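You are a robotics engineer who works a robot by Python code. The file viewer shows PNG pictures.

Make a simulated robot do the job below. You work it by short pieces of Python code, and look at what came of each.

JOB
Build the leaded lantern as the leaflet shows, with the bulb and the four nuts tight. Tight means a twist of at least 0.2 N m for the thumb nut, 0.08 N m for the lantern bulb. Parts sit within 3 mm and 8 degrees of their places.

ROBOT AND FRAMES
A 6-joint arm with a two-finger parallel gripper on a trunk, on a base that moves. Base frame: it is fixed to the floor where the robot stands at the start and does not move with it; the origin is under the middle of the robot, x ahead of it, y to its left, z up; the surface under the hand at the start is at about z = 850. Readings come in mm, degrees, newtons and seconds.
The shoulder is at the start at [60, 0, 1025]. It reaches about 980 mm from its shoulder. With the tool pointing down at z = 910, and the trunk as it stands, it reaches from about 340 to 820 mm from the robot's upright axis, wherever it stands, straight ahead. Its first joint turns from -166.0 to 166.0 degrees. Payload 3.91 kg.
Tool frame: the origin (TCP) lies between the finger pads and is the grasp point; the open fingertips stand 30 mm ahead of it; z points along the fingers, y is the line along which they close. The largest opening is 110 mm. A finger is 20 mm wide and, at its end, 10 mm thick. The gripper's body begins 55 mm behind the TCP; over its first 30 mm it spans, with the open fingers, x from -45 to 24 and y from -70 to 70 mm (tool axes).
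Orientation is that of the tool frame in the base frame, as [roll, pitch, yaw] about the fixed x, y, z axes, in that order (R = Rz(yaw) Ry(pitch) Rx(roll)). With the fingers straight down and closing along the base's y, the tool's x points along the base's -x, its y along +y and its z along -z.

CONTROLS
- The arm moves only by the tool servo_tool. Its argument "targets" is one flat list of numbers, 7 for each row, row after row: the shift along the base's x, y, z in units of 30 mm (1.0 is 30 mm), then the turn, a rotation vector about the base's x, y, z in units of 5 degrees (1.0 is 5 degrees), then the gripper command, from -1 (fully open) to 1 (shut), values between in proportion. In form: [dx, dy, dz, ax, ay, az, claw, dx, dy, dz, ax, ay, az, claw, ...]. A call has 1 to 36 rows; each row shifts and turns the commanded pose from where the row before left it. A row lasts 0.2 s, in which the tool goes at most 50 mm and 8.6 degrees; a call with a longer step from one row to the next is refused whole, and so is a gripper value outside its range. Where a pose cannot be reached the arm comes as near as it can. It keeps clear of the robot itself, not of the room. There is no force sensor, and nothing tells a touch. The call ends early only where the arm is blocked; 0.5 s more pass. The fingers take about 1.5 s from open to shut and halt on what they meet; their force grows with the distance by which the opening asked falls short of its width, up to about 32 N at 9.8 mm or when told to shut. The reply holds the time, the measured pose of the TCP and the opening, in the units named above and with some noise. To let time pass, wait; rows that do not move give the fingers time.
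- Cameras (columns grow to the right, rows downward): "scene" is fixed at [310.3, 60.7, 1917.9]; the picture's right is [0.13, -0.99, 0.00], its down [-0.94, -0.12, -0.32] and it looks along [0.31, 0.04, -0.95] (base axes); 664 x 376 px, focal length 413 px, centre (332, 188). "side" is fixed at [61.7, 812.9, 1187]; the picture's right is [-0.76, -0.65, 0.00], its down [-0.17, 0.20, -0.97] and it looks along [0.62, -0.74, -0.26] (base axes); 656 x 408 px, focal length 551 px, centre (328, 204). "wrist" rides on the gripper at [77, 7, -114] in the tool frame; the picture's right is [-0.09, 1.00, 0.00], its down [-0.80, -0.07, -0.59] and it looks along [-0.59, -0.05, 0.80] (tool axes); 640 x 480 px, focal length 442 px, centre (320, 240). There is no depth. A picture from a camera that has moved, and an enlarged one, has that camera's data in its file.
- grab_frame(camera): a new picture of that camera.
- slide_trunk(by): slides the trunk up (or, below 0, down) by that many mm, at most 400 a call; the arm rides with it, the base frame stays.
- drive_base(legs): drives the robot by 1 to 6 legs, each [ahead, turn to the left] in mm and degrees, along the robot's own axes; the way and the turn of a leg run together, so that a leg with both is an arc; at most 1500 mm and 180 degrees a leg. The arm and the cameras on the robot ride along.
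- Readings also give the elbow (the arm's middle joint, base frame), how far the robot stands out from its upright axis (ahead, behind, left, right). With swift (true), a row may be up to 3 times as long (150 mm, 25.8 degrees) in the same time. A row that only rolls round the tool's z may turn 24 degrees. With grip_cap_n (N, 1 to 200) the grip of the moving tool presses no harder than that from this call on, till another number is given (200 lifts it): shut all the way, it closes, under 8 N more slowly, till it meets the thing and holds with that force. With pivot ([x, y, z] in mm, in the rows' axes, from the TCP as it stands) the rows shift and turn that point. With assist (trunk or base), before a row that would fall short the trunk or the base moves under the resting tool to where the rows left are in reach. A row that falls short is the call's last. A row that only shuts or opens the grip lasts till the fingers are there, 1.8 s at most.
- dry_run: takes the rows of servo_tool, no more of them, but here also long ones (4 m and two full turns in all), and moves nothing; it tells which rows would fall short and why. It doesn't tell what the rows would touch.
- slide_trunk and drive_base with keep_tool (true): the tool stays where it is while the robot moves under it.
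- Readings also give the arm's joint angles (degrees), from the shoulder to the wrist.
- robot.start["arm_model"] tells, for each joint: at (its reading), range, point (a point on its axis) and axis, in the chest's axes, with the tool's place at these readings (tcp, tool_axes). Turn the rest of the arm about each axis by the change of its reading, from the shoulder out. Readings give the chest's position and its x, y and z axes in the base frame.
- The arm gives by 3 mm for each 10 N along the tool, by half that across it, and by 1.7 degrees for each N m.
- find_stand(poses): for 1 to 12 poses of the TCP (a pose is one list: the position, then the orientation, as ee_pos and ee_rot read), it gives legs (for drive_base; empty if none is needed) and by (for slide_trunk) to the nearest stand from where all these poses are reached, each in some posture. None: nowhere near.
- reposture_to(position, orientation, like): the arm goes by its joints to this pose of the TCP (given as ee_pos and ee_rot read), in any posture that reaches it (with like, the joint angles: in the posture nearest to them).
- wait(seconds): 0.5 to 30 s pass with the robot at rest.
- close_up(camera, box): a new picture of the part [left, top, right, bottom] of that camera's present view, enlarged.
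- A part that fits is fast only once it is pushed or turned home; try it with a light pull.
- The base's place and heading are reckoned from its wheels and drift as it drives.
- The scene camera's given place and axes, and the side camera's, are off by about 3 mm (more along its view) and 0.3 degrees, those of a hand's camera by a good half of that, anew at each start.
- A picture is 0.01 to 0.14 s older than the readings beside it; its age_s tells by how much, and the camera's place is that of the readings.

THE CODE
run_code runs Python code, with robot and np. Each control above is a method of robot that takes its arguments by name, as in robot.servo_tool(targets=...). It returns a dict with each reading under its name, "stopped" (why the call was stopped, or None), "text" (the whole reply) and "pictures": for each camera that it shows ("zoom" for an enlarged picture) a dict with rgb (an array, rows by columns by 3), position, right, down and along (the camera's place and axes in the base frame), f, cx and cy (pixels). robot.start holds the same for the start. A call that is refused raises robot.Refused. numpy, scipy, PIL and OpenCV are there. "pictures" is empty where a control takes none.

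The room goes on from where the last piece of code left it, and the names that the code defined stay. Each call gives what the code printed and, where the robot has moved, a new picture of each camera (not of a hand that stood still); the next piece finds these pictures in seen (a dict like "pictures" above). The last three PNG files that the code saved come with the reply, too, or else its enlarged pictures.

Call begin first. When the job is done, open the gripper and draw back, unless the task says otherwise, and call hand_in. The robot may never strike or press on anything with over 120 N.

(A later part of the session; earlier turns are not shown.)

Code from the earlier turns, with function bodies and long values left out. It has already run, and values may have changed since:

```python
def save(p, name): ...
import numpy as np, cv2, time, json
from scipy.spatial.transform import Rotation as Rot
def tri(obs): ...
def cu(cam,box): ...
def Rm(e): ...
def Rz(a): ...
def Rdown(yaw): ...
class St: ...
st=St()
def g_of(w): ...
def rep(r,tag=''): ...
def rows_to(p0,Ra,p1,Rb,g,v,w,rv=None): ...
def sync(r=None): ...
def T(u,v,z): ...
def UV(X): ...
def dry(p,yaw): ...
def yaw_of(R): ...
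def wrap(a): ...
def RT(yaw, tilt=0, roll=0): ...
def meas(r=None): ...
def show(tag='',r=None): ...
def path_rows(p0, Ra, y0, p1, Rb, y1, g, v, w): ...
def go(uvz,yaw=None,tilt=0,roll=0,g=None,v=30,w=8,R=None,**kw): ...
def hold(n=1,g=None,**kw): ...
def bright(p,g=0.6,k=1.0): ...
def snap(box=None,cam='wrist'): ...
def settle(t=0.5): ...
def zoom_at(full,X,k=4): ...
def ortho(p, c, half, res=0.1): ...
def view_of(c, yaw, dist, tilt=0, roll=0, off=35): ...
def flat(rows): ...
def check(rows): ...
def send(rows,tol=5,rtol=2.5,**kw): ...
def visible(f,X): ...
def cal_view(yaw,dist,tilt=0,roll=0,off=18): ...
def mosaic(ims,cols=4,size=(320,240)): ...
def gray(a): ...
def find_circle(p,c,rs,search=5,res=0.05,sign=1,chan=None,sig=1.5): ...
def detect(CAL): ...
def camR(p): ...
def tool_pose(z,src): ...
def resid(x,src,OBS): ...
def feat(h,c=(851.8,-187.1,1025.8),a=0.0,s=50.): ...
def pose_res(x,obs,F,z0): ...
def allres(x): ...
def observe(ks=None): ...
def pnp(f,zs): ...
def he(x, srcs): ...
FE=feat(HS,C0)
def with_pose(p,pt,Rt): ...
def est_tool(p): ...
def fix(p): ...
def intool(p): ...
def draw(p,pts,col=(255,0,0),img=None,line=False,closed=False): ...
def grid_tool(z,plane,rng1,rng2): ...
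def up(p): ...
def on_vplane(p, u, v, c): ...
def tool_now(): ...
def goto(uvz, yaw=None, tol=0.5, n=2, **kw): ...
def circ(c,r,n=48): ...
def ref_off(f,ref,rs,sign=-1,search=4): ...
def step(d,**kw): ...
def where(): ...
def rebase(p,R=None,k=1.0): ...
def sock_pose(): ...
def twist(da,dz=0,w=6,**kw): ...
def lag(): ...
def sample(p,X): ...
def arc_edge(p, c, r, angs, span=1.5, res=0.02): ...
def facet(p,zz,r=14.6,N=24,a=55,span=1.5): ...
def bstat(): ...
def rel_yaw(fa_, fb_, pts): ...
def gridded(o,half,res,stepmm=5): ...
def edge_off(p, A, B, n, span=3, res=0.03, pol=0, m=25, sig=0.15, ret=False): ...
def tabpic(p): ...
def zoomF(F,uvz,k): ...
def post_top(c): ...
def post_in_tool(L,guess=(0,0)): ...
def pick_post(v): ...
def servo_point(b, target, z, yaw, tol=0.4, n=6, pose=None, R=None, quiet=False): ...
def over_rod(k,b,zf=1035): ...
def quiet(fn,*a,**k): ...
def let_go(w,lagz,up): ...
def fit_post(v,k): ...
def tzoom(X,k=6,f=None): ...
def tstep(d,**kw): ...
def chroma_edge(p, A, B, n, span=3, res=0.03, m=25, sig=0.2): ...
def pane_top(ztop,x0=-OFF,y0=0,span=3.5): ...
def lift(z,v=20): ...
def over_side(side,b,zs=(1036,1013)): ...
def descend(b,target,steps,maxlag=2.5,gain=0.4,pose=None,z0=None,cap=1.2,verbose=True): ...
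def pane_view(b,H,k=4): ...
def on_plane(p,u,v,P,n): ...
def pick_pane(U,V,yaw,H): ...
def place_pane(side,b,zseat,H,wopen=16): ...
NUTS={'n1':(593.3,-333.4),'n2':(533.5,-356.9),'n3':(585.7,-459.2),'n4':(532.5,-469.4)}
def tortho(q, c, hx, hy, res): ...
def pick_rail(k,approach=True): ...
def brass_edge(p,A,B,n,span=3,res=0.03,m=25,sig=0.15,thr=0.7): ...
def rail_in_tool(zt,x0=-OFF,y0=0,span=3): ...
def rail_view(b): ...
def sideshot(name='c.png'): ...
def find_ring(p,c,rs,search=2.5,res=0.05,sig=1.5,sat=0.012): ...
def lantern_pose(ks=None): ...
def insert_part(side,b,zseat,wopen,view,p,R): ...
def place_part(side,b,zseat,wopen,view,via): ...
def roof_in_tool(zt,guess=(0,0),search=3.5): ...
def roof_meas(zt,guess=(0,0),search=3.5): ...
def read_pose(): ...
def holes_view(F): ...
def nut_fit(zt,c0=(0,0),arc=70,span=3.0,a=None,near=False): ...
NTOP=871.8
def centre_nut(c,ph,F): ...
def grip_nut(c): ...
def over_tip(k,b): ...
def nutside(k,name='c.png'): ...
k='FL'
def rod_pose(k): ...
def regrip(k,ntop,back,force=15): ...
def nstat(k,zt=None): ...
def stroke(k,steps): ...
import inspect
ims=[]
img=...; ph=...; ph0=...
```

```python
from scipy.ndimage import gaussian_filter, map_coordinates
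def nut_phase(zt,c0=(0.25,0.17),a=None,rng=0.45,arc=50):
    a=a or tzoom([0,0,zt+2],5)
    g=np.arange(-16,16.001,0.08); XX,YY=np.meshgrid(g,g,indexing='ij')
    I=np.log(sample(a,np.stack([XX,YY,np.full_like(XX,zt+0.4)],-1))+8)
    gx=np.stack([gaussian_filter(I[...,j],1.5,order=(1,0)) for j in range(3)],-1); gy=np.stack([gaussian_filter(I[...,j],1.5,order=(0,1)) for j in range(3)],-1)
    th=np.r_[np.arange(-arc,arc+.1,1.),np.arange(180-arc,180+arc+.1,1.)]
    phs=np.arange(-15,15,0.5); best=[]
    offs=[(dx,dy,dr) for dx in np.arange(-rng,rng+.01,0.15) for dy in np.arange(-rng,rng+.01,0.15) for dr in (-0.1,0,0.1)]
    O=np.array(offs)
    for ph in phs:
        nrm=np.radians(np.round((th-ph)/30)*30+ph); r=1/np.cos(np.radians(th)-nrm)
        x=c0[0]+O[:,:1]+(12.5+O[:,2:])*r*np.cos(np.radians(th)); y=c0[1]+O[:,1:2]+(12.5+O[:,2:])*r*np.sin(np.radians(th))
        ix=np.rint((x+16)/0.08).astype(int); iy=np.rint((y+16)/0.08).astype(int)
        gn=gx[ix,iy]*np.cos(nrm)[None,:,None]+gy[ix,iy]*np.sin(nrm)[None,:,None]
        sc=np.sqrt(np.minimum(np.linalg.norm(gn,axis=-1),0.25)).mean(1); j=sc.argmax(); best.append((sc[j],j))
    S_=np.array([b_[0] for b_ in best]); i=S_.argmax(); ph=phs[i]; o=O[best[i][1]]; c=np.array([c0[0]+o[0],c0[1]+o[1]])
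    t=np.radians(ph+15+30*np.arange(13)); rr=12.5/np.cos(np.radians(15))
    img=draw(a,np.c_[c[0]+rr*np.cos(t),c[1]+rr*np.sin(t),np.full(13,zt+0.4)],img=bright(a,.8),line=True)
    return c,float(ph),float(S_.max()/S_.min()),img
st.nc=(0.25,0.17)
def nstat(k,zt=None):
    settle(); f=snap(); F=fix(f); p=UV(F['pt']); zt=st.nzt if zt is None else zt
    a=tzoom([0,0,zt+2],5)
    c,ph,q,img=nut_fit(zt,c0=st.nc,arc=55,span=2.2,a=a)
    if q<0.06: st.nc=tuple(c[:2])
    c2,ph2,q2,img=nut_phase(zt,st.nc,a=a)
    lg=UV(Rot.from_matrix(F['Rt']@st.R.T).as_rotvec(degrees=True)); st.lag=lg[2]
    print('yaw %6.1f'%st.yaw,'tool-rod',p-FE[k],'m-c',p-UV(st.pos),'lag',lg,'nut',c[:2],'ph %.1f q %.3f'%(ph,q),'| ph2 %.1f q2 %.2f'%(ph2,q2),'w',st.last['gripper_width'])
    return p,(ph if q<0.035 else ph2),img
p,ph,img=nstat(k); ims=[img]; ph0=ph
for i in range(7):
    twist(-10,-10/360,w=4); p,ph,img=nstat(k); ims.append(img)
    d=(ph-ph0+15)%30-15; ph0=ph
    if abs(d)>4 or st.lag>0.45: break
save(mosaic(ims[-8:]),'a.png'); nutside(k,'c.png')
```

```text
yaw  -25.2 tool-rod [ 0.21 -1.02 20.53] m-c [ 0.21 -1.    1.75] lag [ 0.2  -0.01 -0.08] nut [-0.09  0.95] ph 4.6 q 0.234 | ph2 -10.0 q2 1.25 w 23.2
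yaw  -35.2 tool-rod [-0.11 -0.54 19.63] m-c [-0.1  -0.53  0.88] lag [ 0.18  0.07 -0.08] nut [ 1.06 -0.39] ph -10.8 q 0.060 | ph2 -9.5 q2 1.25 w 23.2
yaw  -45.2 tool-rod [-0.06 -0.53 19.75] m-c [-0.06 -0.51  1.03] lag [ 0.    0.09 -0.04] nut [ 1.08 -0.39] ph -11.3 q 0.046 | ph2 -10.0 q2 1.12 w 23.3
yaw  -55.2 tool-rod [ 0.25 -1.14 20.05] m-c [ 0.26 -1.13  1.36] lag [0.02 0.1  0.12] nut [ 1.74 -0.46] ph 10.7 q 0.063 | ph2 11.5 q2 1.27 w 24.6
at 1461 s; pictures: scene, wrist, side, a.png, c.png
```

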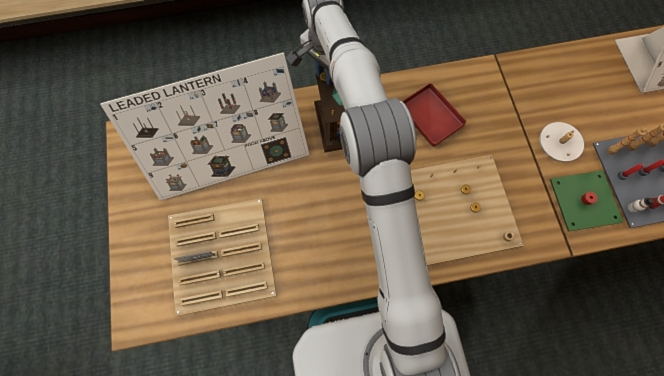

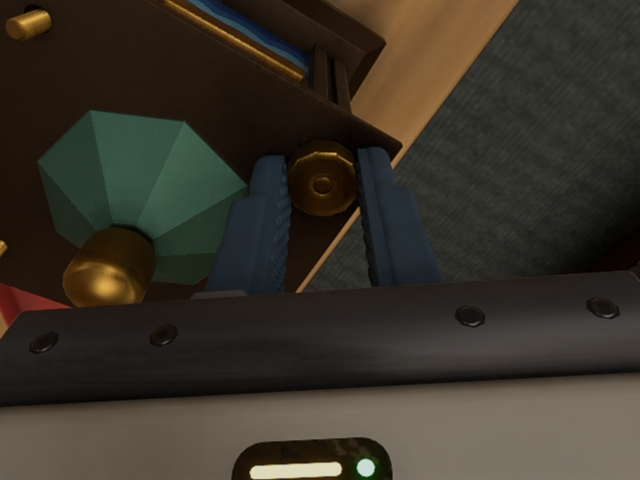

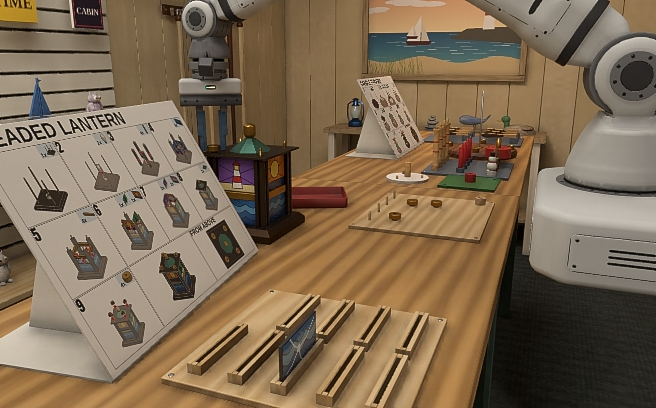

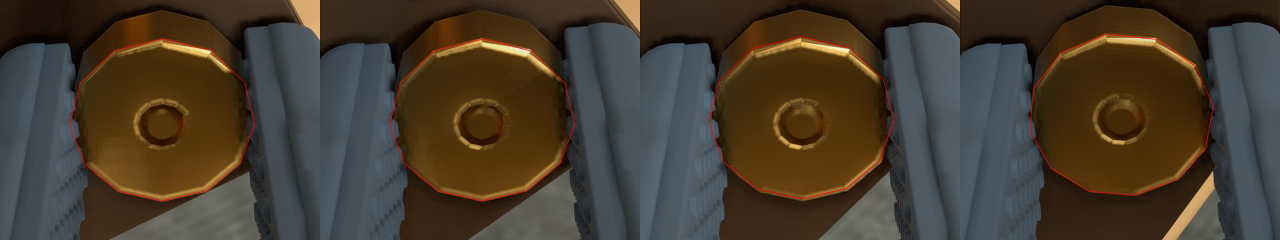

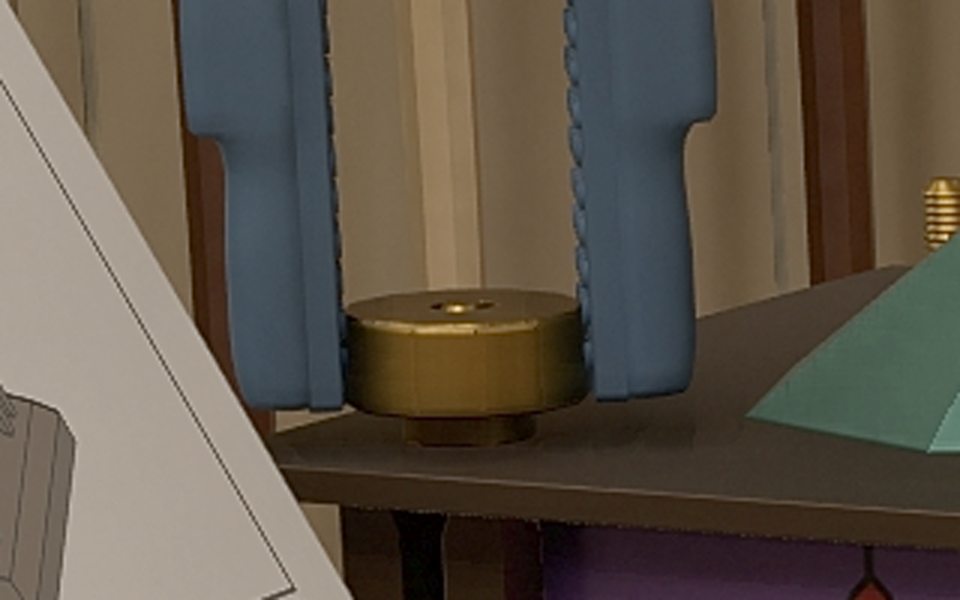

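```python
ims=[]; st.nzt+=0.7; st.nc=(0.5,-0.1)
for i in range(6):
    twist(-7,0,w=3.5); p,ph,img=nstat(k); ims.append(img)
    if st.lag>0.7: break
save(mosaic(ims[-8:]),'a.png'); nutside(k,'c.png')
```

```text
yaw  -62.2 tool-rod [ 0.35 -1.   19.69] m-c [ 0.35 -0.99  1.  ] lag [ 0.02  0.06 -0.26] nut [0.52 0.13] ph 3.2 q 0.021 | ph2 4.0 q2 1.26 w 24.7
yaw  -69.2 tool-rod [ 0.27 -1.28 19.43] m-c [ 0.28 -1.26  0.73] lag [0.   0.11 0.11] nut [0.78 0.13] ph -3.2 q 0.017 | ph2 -1.5 q2 1.24 w 24.7
yaw  -76.2 tool-rod [-0.26 -1.09 20.08] m-c [-0.25 -1.07  1.39] lag [-0.08  0.19 -0.52] nut [0.47 0.12] ph -10.6 q 0.019 | ph2 -9.5 q2 1.22 w 24.5
yaw  -83.2 tool-rod [-0.14 -1.48 19.47] m-c [-0.14 -1.46  0.77] lag [-0.11  0.   -0.57] nut [0.3 0.1] ph 12.3 q 0.016 | ph2 13.5 q2 1.23 w 23.6
yaw  -90.2 tool-rod [ 0.34 -1.57 19.15] m-c [ 0.35 -1.56  0.46] lag [-0.18  0.16  0.  ] nut [0.59 0.11] ph 6.7 q 0.013 | ph2 7.0 q2 1.23 w 23.2
yaw  -97.2 tool-rod [ 0.02 -0.76 19.21] m-c [ 0.03 -0.75  0.51] lag [-0.28  0.26  0.1 ] nut [-0.04  0.12] ph 3.0 q 0.012 | ph2 4.0 q2 1.26 w 23.6
at 1468 s; pictures: scene, wrist, side, a.png, c.png
```

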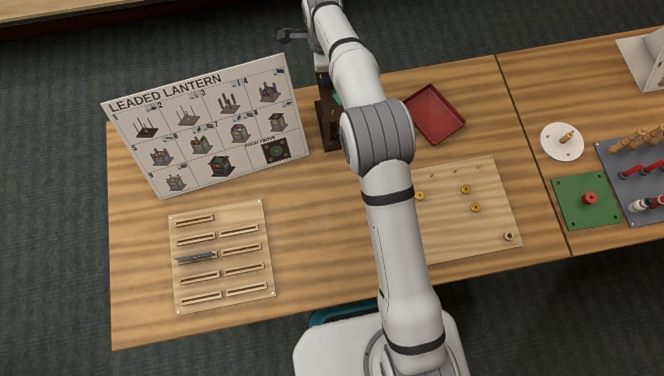

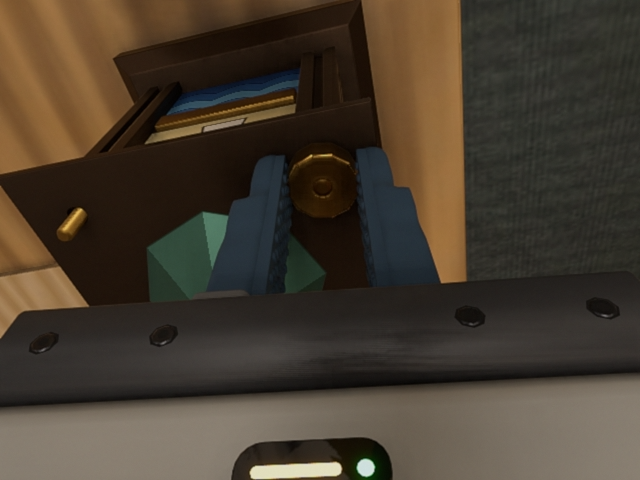

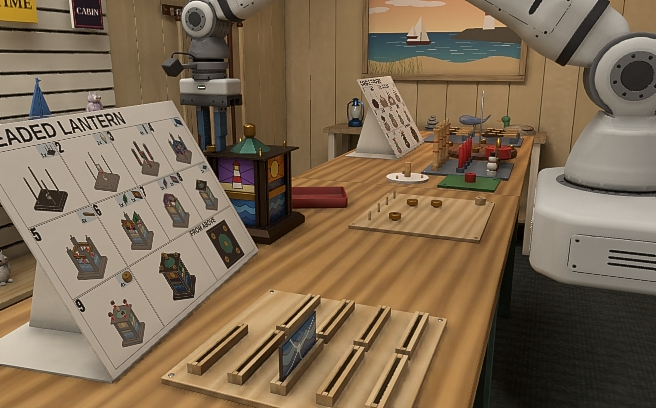

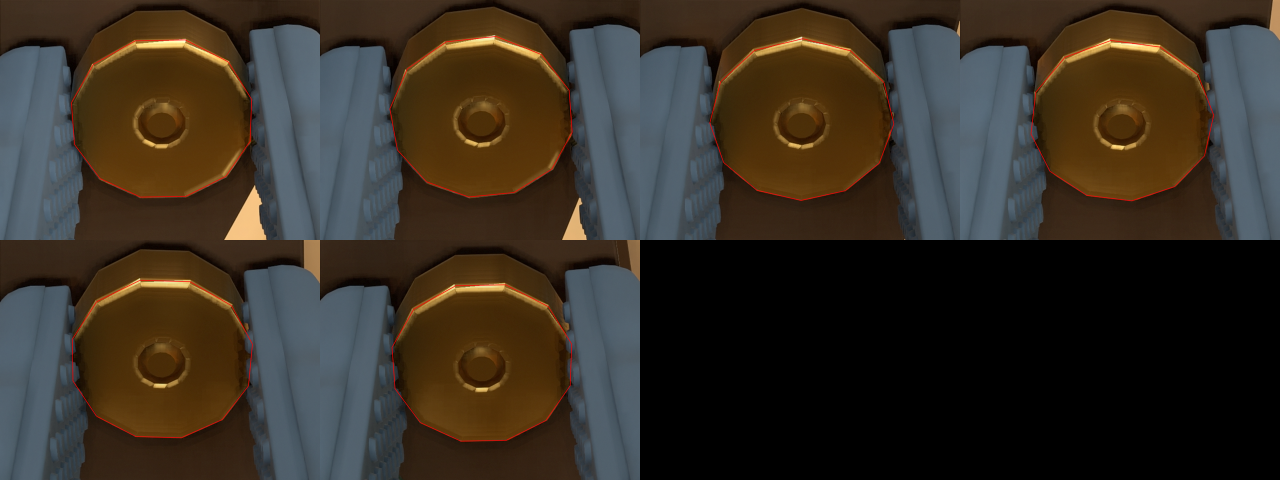

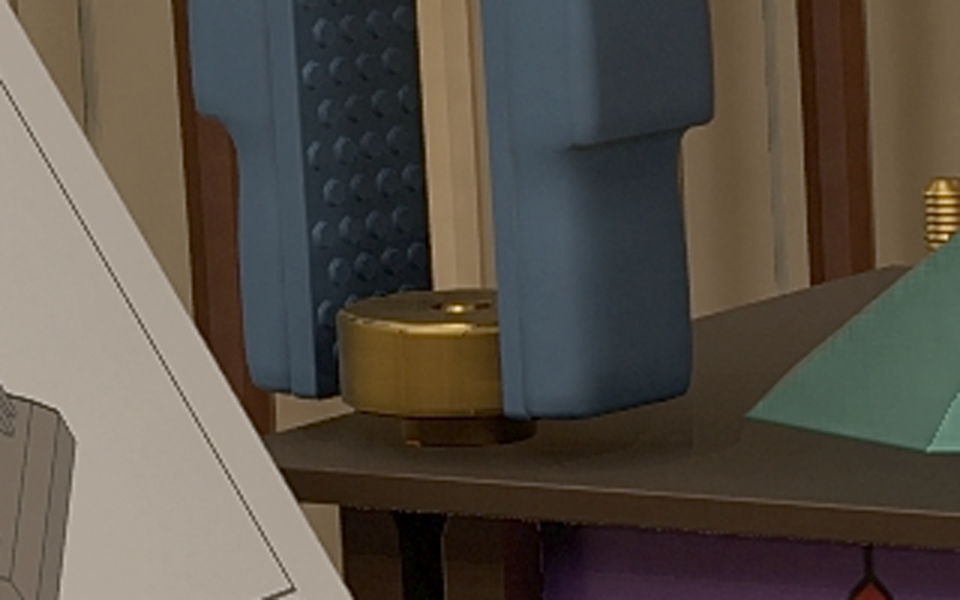

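```python
regrip(k,1025.6,90,force=32); st.nc=(0.25,0.15)
p,ph,img=nstat(k); ims=[img]
for i in range(18):
    twist(-2.5,0,w=2.5); p,ph,img=nstat(k); ims.append(img)
    if st.lag>1.0: break
save(mosaic(ims[-8:]),'a.png'); nutside(k,'c.png')
```

```text
yaw   -7.2 tool-rod [ 0.25  0.45 18.77] m-c [0.29 0.35 0.13] lag [ 0.01 -0.12 -0.18] nut [-0.22  0.13] ph 2.1 q 0.045 | ph2 4.0 q2 1.32 w 23.5
yaw   -9.7 tool-rod [ 0.33  0.37 18.6 ] m-c [ 0.38  0.27 -0.04] lag [-0.   -0.23  0.16] nut [-0.22  0.13] ph 2.1 q 0.045 | ph2 4.0 q2 1.33 w 23.5
yaw  -12.2 tool-rod [ 0.17 -0.12 18.12] m-c [ 0.21 -0.22 -0.52] lag [-0.05 -0.23  0.27] nut [-0.44  0.14] ph 1.1 q 0.041 | ph2 2.5 q2 1.31 w 23.7
yaw  -14.7 tool-rod [ 0.06 -0.43 18.74] m-c [ 0.1  -0.53  0.1 ] lag [-0.14 -0.15  0.09] nut [-0.47  0.16] ph -0.3 q 0.044 | ph2 1.0 q2 1.30 w 23.8
yaw  -17.2 tool-rod [ 0.7   0.25 17.96] m-c [ 0.74  0.14 -0.68] lag [-0.2  -0.13 -0.14] nut [-0.22  0.13] ph -2.1 q 0.043 | ph2 -0.5 q2 1.27 w 23.8
yaw  -19.7 tool-rod [ 0.84 -0.53 19.35] m-c [ 0.88 -0.64  0.71] lag [-0.22 -0.16  0.11] nut [0.06 0.14] ph -3.2 q 0.057 | ph2 -2.0 q2 1.25 w 24.1
yaw  -22.2 tool-rod [ 0.32 -0.08 18.63] m-c [ 0.36 -0.19 -0.01] lag [-0.18 -0.11  0.06] nut [-0.28  0.18] ph -4.8 q 0.073 | ph2 -4.0 q2 1.24 w 24.4
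yaw  -24.7 tool-rod [-0.07 -0.55 19.2 ] m-c [-0.03 -0.65  0.56] lag [-0.1  -0.11 -0.12] nut [-0.15  0.71] ph 5.4 q 0.209 | ph2 -5.5 q2 1.25 w 24.3
yaw  -27.2 tool-rod [ 0.35 -0.65 18.62] m-c [ 0.39 -0.76 -0.02] lag [-0.18 -0.13  0.19] nut [-0.55  0.8 ] ph 3.0 q 0.199 | ph2 -8.0 q2 1.25 w 24.3
yaw  -29.7 tool-rod [ 0.49 -0.79 18.84] m-c [ 0.53 -0.89  0.2 ] lag [ 0.06 -0.01 -0.07] nut [-0.29  1.01] ph 0.2 q 0.264 | ph2 -8.0 q2 1.26 w 24.4
yaw  -32.2 tool-rod [ 0.5  -1.21 18.93] m-c [ 0.54 -1.32  0.29] lag [0.14 0.03 0.08] nut [0.44 1.88] ph -1.6 q 0.165 | ph2 -11.0 q2 1.26 w 24.9
yaw  -34.7 tool-rod [ 0.89 -1.34 17.95] m-c [ 0.93 -1.45 -0.69] lag [ 0.05  0.06 -0.21] nut [0.27 1.31] ph -4.6 q 0.285 | ph2 -13.0 q2 1.20 w 24.9
yaw  -37.2 tool-rod [-0.12 -1.43 19.19] m-c [-0.08 -1.54  0.55] lag [-0.08  0.06 -0.01] nut [0.02 1.72] ph -7.0 q 0.296 | ph2 -14.0 q2 1.24 w 24.9
yaw  -39.7 tool-rod [ 0.95 -1.37 18.94] m-c [ 0.99 -1.48  0.3 ] lag [-0.16  0.13  0.15] nut [-0.18  1.47] ph -9.5 q 0.158 | ph2 14.5 q2 1.20 w 24.9
yaw  -42.2 tool-rod [ 0.45 -0.34 18.24] m-c [ 0.49 -0.44 -0.39] lag [-0.06  0.16 -0.3 ] nut [ 0.91 -0.55] ph 9.1 q 0.034 | ph2 11.5 q2 1.15 w 24.9
yaw  -44.7 tool-rod [ 0.06 -0.11 18.51] m-c [ 0.1  -0.22 -0.13] lag [-0.19 -0.21 -0.16] nut [ 0.94 -0.57] ph 6.2 q 0.043 | ph2 8.0 q2 1.10 w 24.8
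yaw  -47.2 tool-rod [ 0.34 -0.38 18.09] m-c [ 0.38 -0.49 -0.55] lag [-0.31  0.03 -0.06] nut [ 0.73 -0.58] ph 4.2 q 0.045 | ph2 5.0 q2 1.12 w 24.1
yaw  -49.7 tool-rod [-0.02 -0.19 18.14] m-c [ 0.02 -0.3  -0.5 ] lag [-0.02  0.16 -0.14] nut [ 0.57 -0.63] ph 1.4 q 0.033 | ph2 2.0 q2 1.13 w 24.4
yaw  -52.2 tool-rod [ 0.34 -0.68 18.41] m-c [ 0.38 -0.78 -0.23] lag [ 0.02  0.15 -0.21] nut [ 0.72 -0.63] ph -0.8 q 0.057 | ph2 -1.0 q2 1.16 w 23.8
at 1494 s; pictures: scene, wrist, side, a.png, c.png
```

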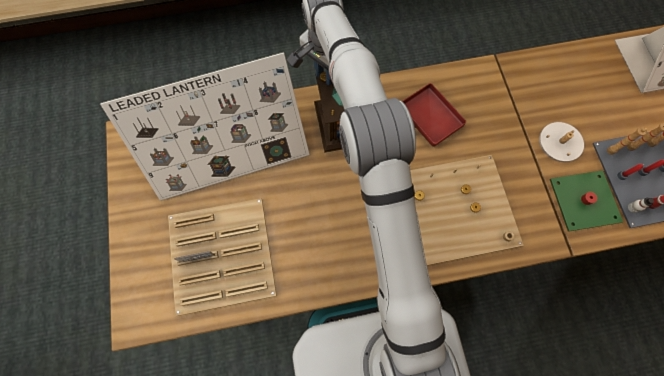

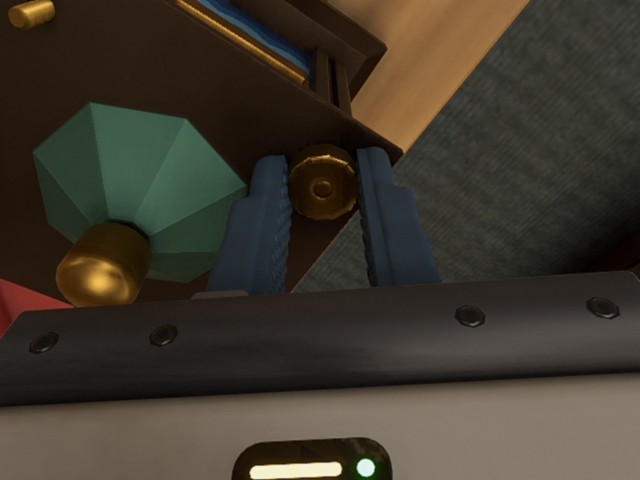

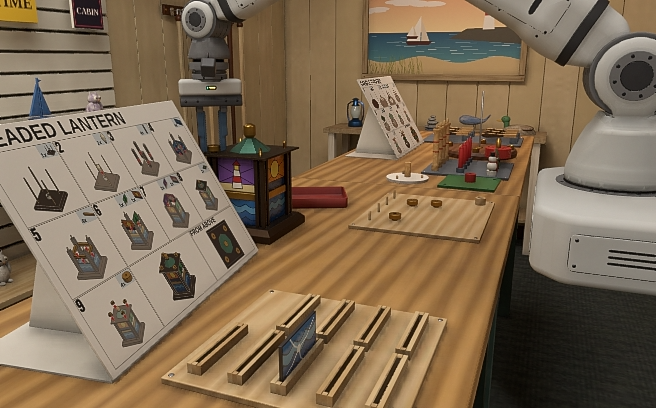

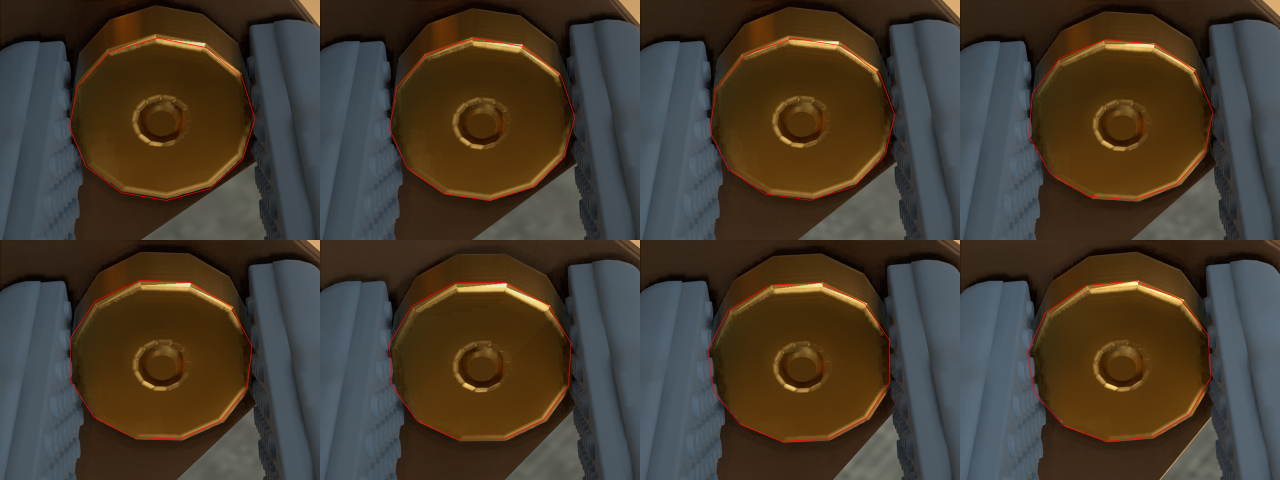

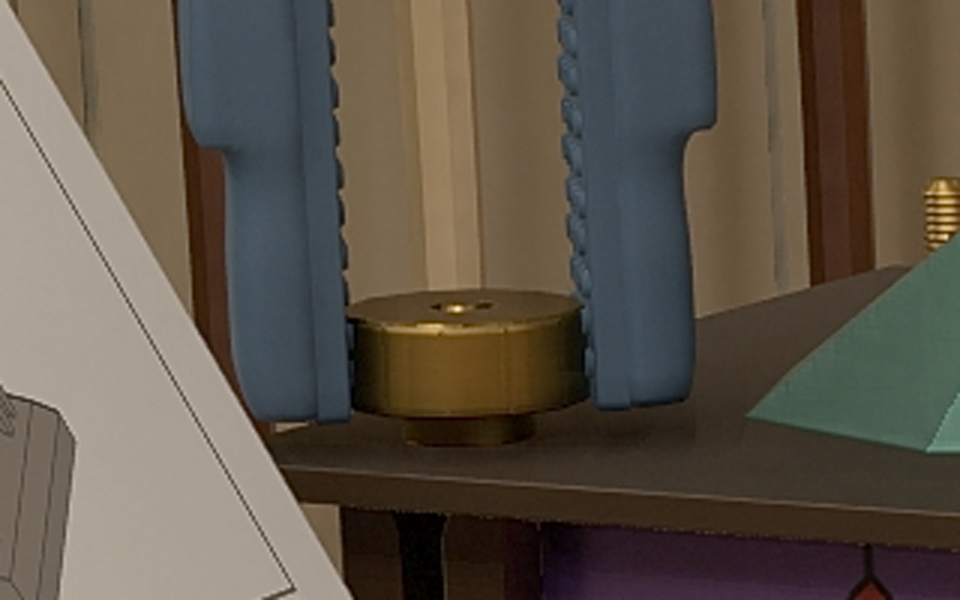

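```python
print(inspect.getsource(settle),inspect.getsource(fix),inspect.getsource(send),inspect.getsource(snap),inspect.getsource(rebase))
def rlag(r):
    R=Rot.from_euler('xyz',r['ee_rot'],degrees=True).as_matrix(); return Rot.from_matrix(R@st.R.T).as_rotvec(degrees=True)[2]
print(st.last.keys()); print(st.last['text'])
```

```text
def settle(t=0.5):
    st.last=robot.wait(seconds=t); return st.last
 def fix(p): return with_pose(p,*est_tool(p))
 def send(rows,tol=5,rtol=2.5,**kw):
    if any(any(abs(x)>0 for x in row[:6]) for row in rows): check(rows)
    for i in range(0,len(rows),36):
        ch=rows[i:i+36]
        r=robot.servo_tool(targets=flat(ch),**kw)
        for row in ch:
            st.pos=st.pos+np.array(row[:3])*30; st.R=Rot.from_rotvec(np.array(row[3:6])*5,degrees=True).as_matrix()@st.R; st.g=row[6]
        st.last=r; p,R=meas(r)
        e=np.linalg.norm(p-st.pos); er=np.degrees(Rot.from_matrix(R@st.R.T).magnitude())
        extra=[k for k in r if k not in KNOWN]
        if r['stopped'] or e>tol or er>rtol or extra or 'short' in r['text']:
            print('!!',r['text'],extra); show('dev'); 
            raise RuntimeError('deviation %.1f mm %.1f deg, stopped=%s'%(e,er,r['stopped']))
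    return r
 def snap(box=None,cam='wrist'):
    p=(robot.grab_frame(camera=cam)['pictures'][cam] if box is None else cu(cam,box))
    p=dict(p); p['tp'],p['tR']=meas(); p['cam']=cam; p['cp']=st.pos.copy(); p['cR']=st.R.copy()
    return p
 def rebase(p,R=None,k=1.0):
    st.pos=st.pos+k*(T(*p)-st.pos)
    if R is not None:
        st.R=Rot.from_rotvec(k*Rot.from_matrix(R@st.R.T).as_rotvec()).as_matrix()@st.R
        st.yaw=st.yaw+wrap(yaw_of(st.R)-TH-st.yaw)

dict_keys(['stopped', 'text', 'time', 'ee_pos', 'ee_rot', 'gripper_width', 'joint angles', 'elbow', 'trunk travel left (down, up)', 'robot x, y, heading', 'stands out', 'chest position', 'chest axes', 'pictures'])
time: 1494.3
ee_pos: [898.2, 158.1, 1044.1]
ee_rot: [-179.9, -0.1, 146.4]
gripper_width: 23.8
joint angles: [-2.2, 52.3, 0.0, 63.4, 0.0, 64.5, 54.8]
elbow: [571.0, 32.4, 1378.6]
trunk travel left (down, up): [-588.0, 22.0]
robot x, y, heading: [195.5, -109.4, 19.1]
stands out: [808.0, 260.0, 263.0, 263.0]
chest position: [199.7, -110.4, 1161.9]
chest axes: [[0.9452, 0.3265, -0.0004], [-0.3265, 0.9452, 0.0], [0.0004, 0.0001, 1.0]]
at 1494 s; pictures: none, as the robot has not moved
```

```python
def trace(n,da,w):
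    out=[]
    for i in range(n):
        t0=st.last['time']; r=twist(-da,0,w=w); l0=rlag(r); wd=r['gripper_width']; dt=r['time']-t0
        r2=settle(); out.append((st.yaw,l0,rlag(r2),wd,r2['gripper_width'],dt))
    out=np.array(out); print(np.round(out,2)); print('mean',out[:,1:3].mean(0)); return out
A1=trace(8,8,8); p,ph,img=nstat(k); save(img,'a.png')
hold(1,g=g_of(34)); hold(2); twist(72,0,w=15); twist(-8,0,w=8); settle()
A0=trace(8,8,8); p,ph,img=nstat(k); save(img,'b.png')
```

```text
[[ -60.2     0.12   -0.18   23.2    23.2     0.5 ]
 [ -68.2     0.52    0.52   23.6    23.6     0.6 ]
 [ -76.2     0.22    0.22   24.5    24.4     0.5 ]
 [ -84.2     0.02   -0.08   24.9    24.9     0.6 ]
 [ -92.2     0.02   -0.08   24.5    24.5     0.8 ]
 [-100.2    -0.28   -0.28   24.2    24.2     1.  ]
 [-108.2    -0.08   -0.18   23.2    23.1     0.6 ]
 [-116.2     0.22    0.22   23.9    23.9     0.6 ]]
mean [0.09 0.02]
yaw -116.2 tool-rod [ 0.51  0.67 20.09] m-c [0.55 0.56 1.45] lag [0.1  0.01 0.22] nut [-0.06  0.19] ph 0.9 q 0.020 | ph2 1.5 q2 1.29 w 23.9
[[ -60.2    -0.08   -0.28   34.1    34.1     0.7 ]
 [ -68.2    -0.38   -0.28   34.1    34.1     0.5 ]
 [ -76.2    -0.28   -0.08   34.1    34.1     0.7 ]
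 [ -84.2    -0.28   -0.18   34.1    34.1     0.6 ]
 [ -92.2    -0.38   -0.38   34.1    34.1     0.6 ]
 [-100.2    -0.48   -0.28   34.1    34.1     0.5 ]
 [-108.2    -0.38   -0.38   34.1    34.1     0.9 ]
 [-116.2    -0.58   -0.58   34.1    34.1     0.7 ]]
mean [-0.36 -0.31]
yaw -116.2 tool-rod [ 0.21 -0.83 18.89] m-c [ 0.25 -0.93  0.25] lag [-0.13 -0.05 -0.37] nut [-0.17 -0.71] ph -0.3 q 0.018 | ph2 0.5 q2 1.29 w 34.1
at 1517 s; pictures: scene, wrist, side, a.png, b.png
```

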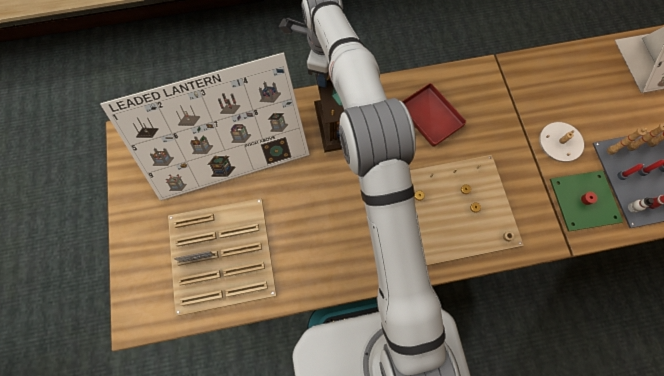

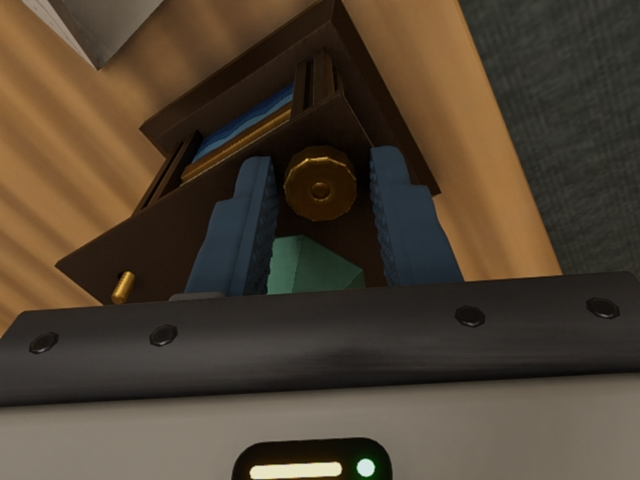

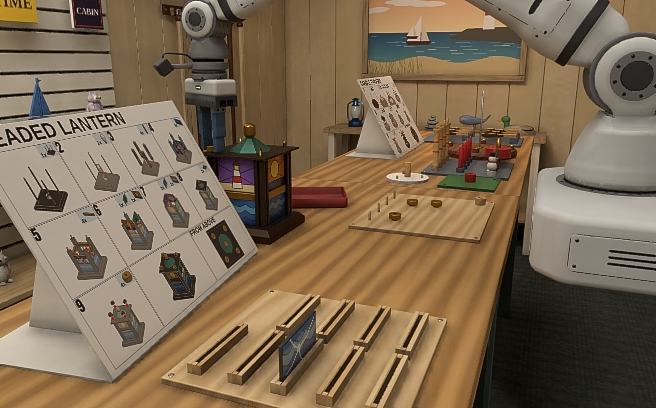

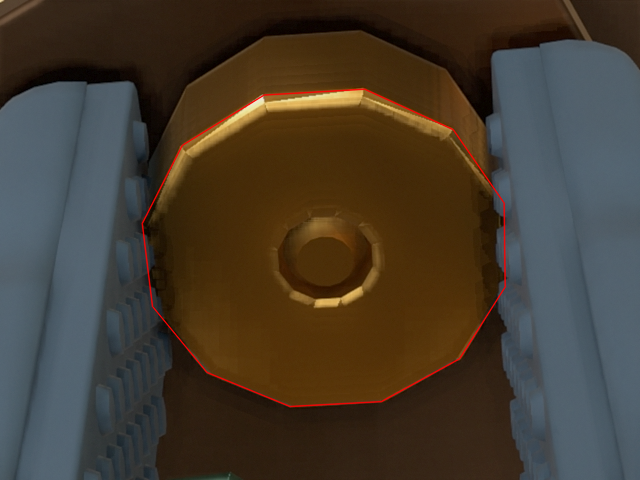

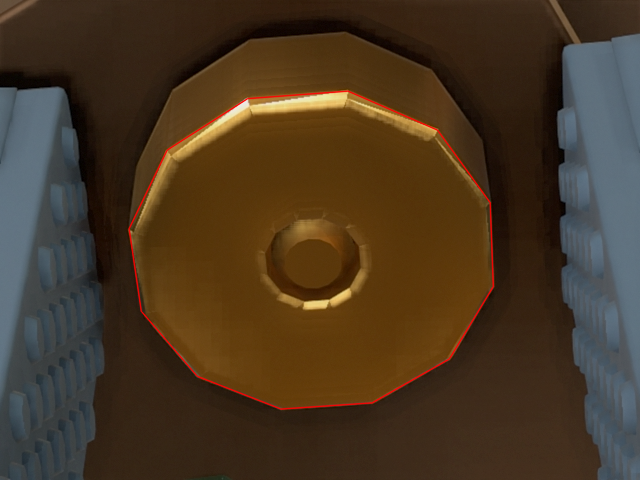

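```python
u=UV(st.pos); go([u[0],u[1],u[2]+22],v=8); go([u[0],u[1],1140],v=20)
go([780,-220,1140],-40); go([700,-280,1140],20)
u,v=NUTS['n1']; go([u,v,1000],0,g=g_of(38)); go([u,v,925],0,v=15); settle(); F=fix(snap()); rebase(UV(F['pt']),F['Rt'],0.7)
c,ph,q,img=nut_fit(UV(F['pt'])[2]-NTOP); print(c,ph,q); save(img,'a.png')
```

```text
[ 0.41  0.11 52.17] 9.150581399379842 0.015892581049914867
at 1528 s; pictures: scene, wrist, side, a.png
```

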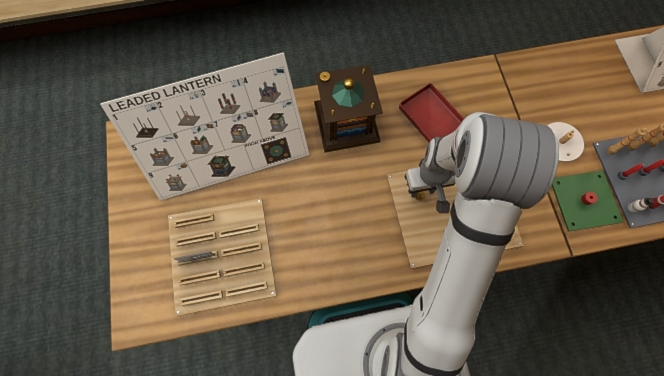

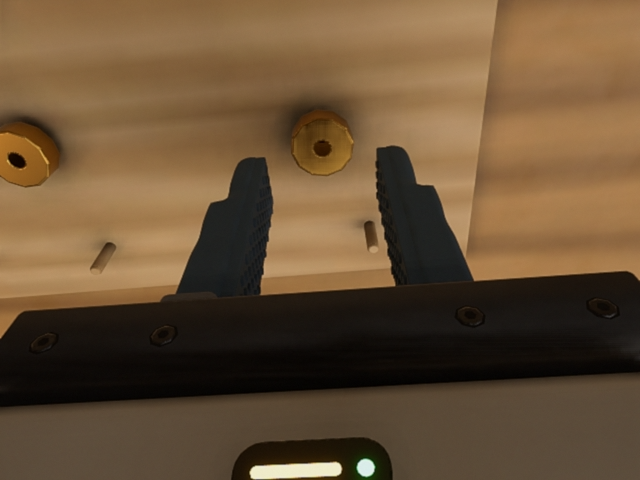

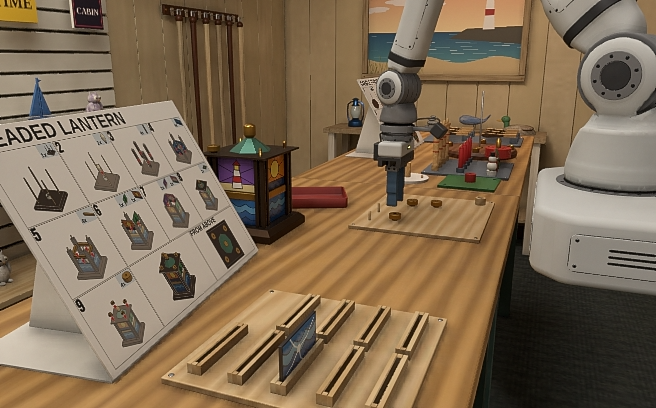

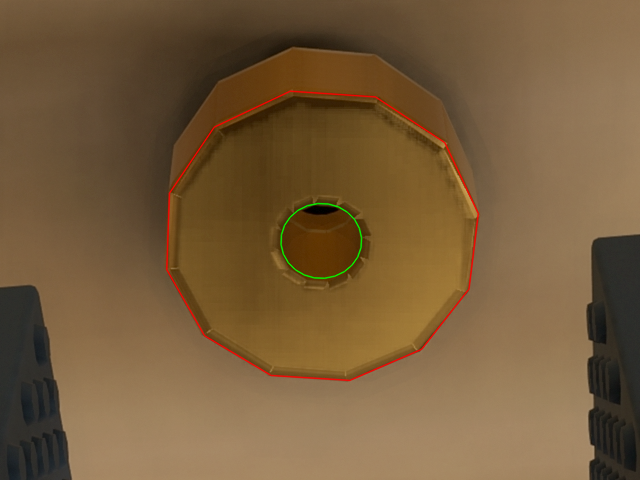

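```python
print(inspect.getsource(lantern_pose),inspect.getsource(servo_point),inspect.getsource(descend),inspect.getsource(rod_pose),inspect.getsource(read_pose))
c,img=centre_nut(c,ph,F); save(img,'a.png'); b,img=grip_nut(c); save(img,'b.png'); print(b)
```

```text
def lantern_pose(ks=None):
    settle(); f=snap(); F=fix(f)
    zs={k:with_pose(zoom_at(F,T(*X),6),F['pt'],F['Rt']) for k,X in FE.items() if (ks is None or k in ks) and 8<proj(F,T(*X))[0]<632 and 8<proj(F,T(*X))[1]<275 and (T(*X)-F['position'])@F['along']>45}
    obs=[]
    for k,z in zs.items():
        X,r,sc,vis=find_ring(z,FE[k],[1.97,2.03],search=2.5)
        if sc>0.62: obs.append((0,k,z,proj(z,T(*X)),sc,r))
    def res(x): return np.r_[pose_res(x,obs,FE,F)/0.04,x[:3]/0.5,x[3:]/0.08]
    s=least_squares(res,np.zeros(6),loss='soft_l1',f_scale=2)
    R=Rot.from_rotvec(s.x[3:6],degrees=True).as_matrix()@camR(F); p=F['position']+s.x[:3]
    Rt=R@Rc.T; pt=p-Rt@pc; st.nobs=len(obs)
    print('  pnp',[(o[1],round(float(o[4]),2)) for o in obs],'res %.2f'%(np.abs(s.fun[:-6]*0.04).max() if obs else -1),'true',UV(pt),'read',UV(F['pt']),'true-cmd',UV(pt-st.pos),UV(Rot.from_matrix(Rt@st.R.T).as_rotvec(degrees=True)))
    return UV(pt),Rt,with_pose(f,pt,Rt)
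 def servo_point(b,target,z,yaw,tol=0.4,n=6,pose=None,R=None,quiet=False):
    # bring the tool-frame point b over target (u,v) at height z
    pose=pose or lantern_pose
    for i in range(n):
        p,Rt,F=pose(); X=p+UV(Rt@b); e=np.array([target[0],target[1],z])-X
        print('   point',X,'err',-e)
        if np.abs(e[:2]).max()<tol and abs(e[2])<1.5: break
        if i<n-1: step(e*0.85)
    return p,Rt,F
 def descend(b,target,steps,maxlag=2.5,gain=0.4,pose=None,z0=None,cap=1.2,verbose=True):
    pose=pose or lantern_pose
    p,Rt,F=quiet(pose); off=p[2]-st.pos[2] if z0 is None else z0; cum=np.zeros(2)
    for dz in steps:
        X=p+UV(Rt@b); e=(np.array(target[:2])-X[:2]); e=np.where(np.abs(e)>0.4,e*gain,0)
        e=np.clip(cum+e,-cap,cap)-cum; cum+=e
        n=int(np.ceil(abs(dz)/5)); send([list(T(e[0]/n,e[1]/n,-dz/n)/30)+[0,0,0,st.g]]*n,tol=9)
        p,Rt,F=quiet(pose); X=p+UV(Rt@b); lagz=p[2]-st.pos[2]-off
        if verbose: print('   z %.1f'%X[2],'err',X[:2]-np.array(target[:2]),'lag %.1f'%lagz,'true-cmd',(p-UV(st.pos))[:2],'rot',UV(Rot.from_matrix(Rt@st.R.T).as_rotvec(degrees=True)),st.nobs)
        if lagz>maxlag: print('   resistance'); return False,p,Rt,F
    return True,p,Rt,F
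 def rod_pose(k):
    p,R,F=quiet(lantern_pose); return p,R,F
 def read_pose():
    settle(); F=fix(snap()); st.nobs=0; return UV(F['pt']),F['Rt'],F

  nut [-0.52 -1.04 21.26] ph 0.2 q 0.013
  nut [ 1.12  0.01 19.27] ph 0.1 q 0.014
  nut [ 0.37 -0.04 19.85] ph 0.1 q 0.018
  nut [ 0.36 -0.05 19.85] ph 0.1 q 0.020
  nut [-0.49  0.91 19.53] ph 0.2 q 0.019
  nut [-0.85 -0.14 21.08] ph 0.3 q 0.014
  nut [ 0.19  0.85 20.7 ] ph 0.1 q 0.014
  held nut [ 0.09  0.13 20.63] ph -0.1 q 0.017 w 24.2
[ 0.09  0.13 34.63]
at 1541 s; pictures: scene, wrist, side, a.png, b.png
```

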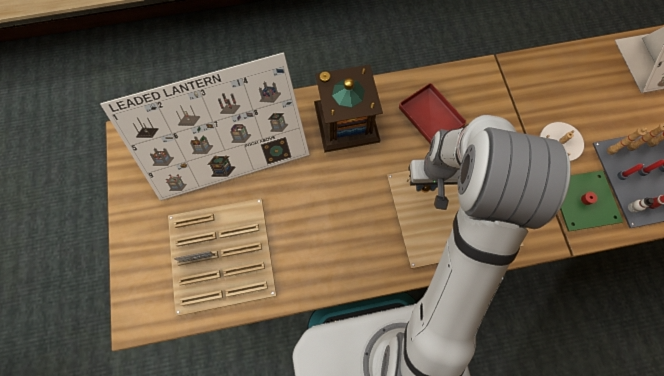

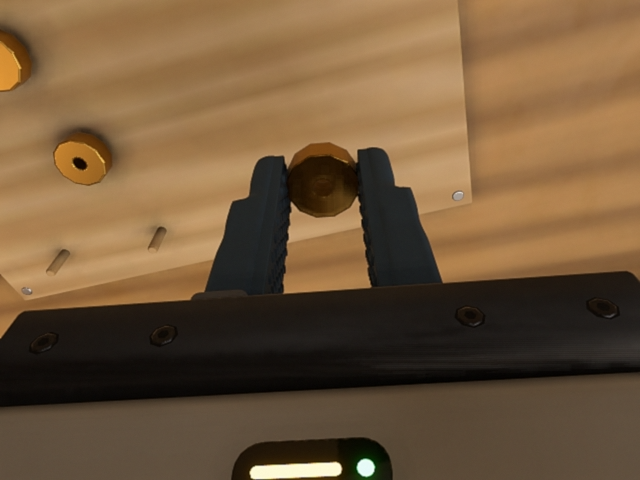

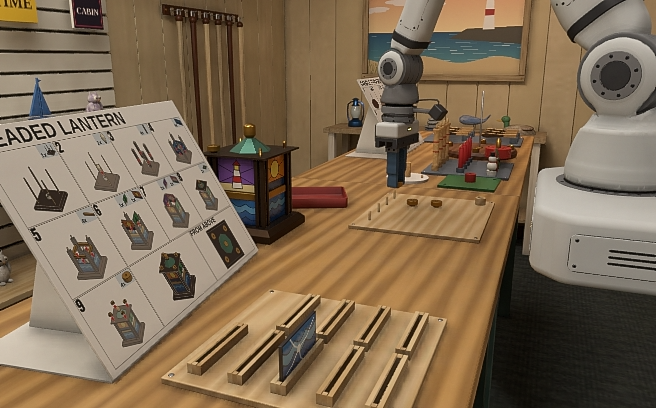

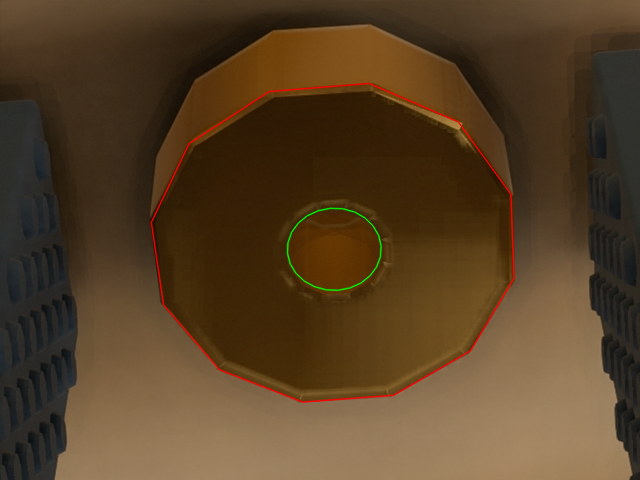

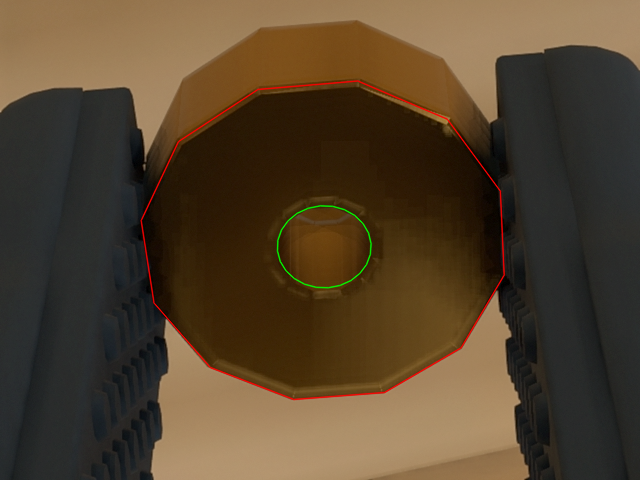

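```python
b=b+np.array([0.3,0,-0.55]); k='NR'
p,R,F=over_tip(k,b); nutside(k,'c.png'); c,ph,q,img=nut_fit(b[2]-14,arc=55,span=2); print(c,ph,q); save(img,'a.png')
```

```text
pnp [('NL', 0.98), ('NR', 0.79)] res 0.01 true [ 800.85 -238.97 1090.76] read [ 800.94 -238.35 1091.08] true-cmd [0.23 0.15 0.68] [ 0.04  0.1  -0.05]
  pnp [('NL', 0.98)] res 0.00 true [ 800.81 -237.38 1065.32] read [ 800.63 -237.27 1065.49] true-cmd [0.19 1.74 1.23] [ 0.04  0.06 -0.14]
   point [ 801.08 -237.62 1031.23] err [0.15 1.76 1.73]
  pnp [('NL', 0.98)] res 0.00 true [ 800.75 -239.63 1063.24] read [ 801.44 -239.84 1062.78] true-cmd [0.26 0.98 0.63] [ 0.07  0.13 -0.09]
   point [ 800.98 -239.86 1029.16] err [ 0.05 -0.48 -0.34]
  pnp [('NL', 0.98)] res 0.00 true [ 800.8  -239.62 1063.28] read [ 801.44 -239.84 1062.83] true-cmd [0.35 0.58 0.38] [ 0.07  0.13 -0.09]
   point [ 801.03 -239.85 1029.2 ] err [ 0.1  -0.47 -0.3 ]
  pnp [('NL', 0.98)] res 0.00 true [ 800.8  -239.63 1063.28] read [ 801.44 -239.85 1062.83] true-cmd [0.44 0.18 0.13] [ 0.06  0.13 -0.09]
   point [ 801.03 -239.86 1029.2 ] err [ 0.1  -0.47 -0.3 ]
  pnp [('NL', 0.98)] res 0.00 true [ 800.1  -238.37 1063.93] read [ 800.35 -237.87 1064.17] true-cmd [-0.17  1.04  0.51] [ 0.    0.07 -0.12]
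   point [ 800.36 -238.63 1029.84] err [-0.57  0.75  0.34]
  pnp [('NL', 0.98)] res 0.00 true [ 800.55 -238.68 1063.72] read [ 800.81 -238.51 1063.72] true-cmd [-0.21  1.36  0.59] [ 0.03  0.08 -0.13]
   point [ 800.8  -238.94 1029.63] err [-0.13  0.45  0.13]
  pnp [('NL', 0.98)] res 0.00 true [ 800.51 -238.64 1063.73] read [ 800.77 -238.49 1063.72] true-cmd [-0.36  1.79  0.72] [ 0.03  0.08 -0.13]
   point [ 800.76 -238.89 1029.65] err [-0.16  0.5   0.15]
  pnp [('NL', 0.98)] res 0.00 true [ 801.64 -240.01 1063.53] read [ 801.96 -239.24 1063.92] true-cmd [0.63 0.84 0.64] [ 0.02  0.05 -0.1 ]
   point [ 801.91 -240.27 1029.44] err [ 0.99 -0.88 -0.06]
[ 0.45  0.13 20.08] -1.454605771500761 0.06760786830844712
at 1559 s; pictures: scene, wrist, side, c.png, a.png
```

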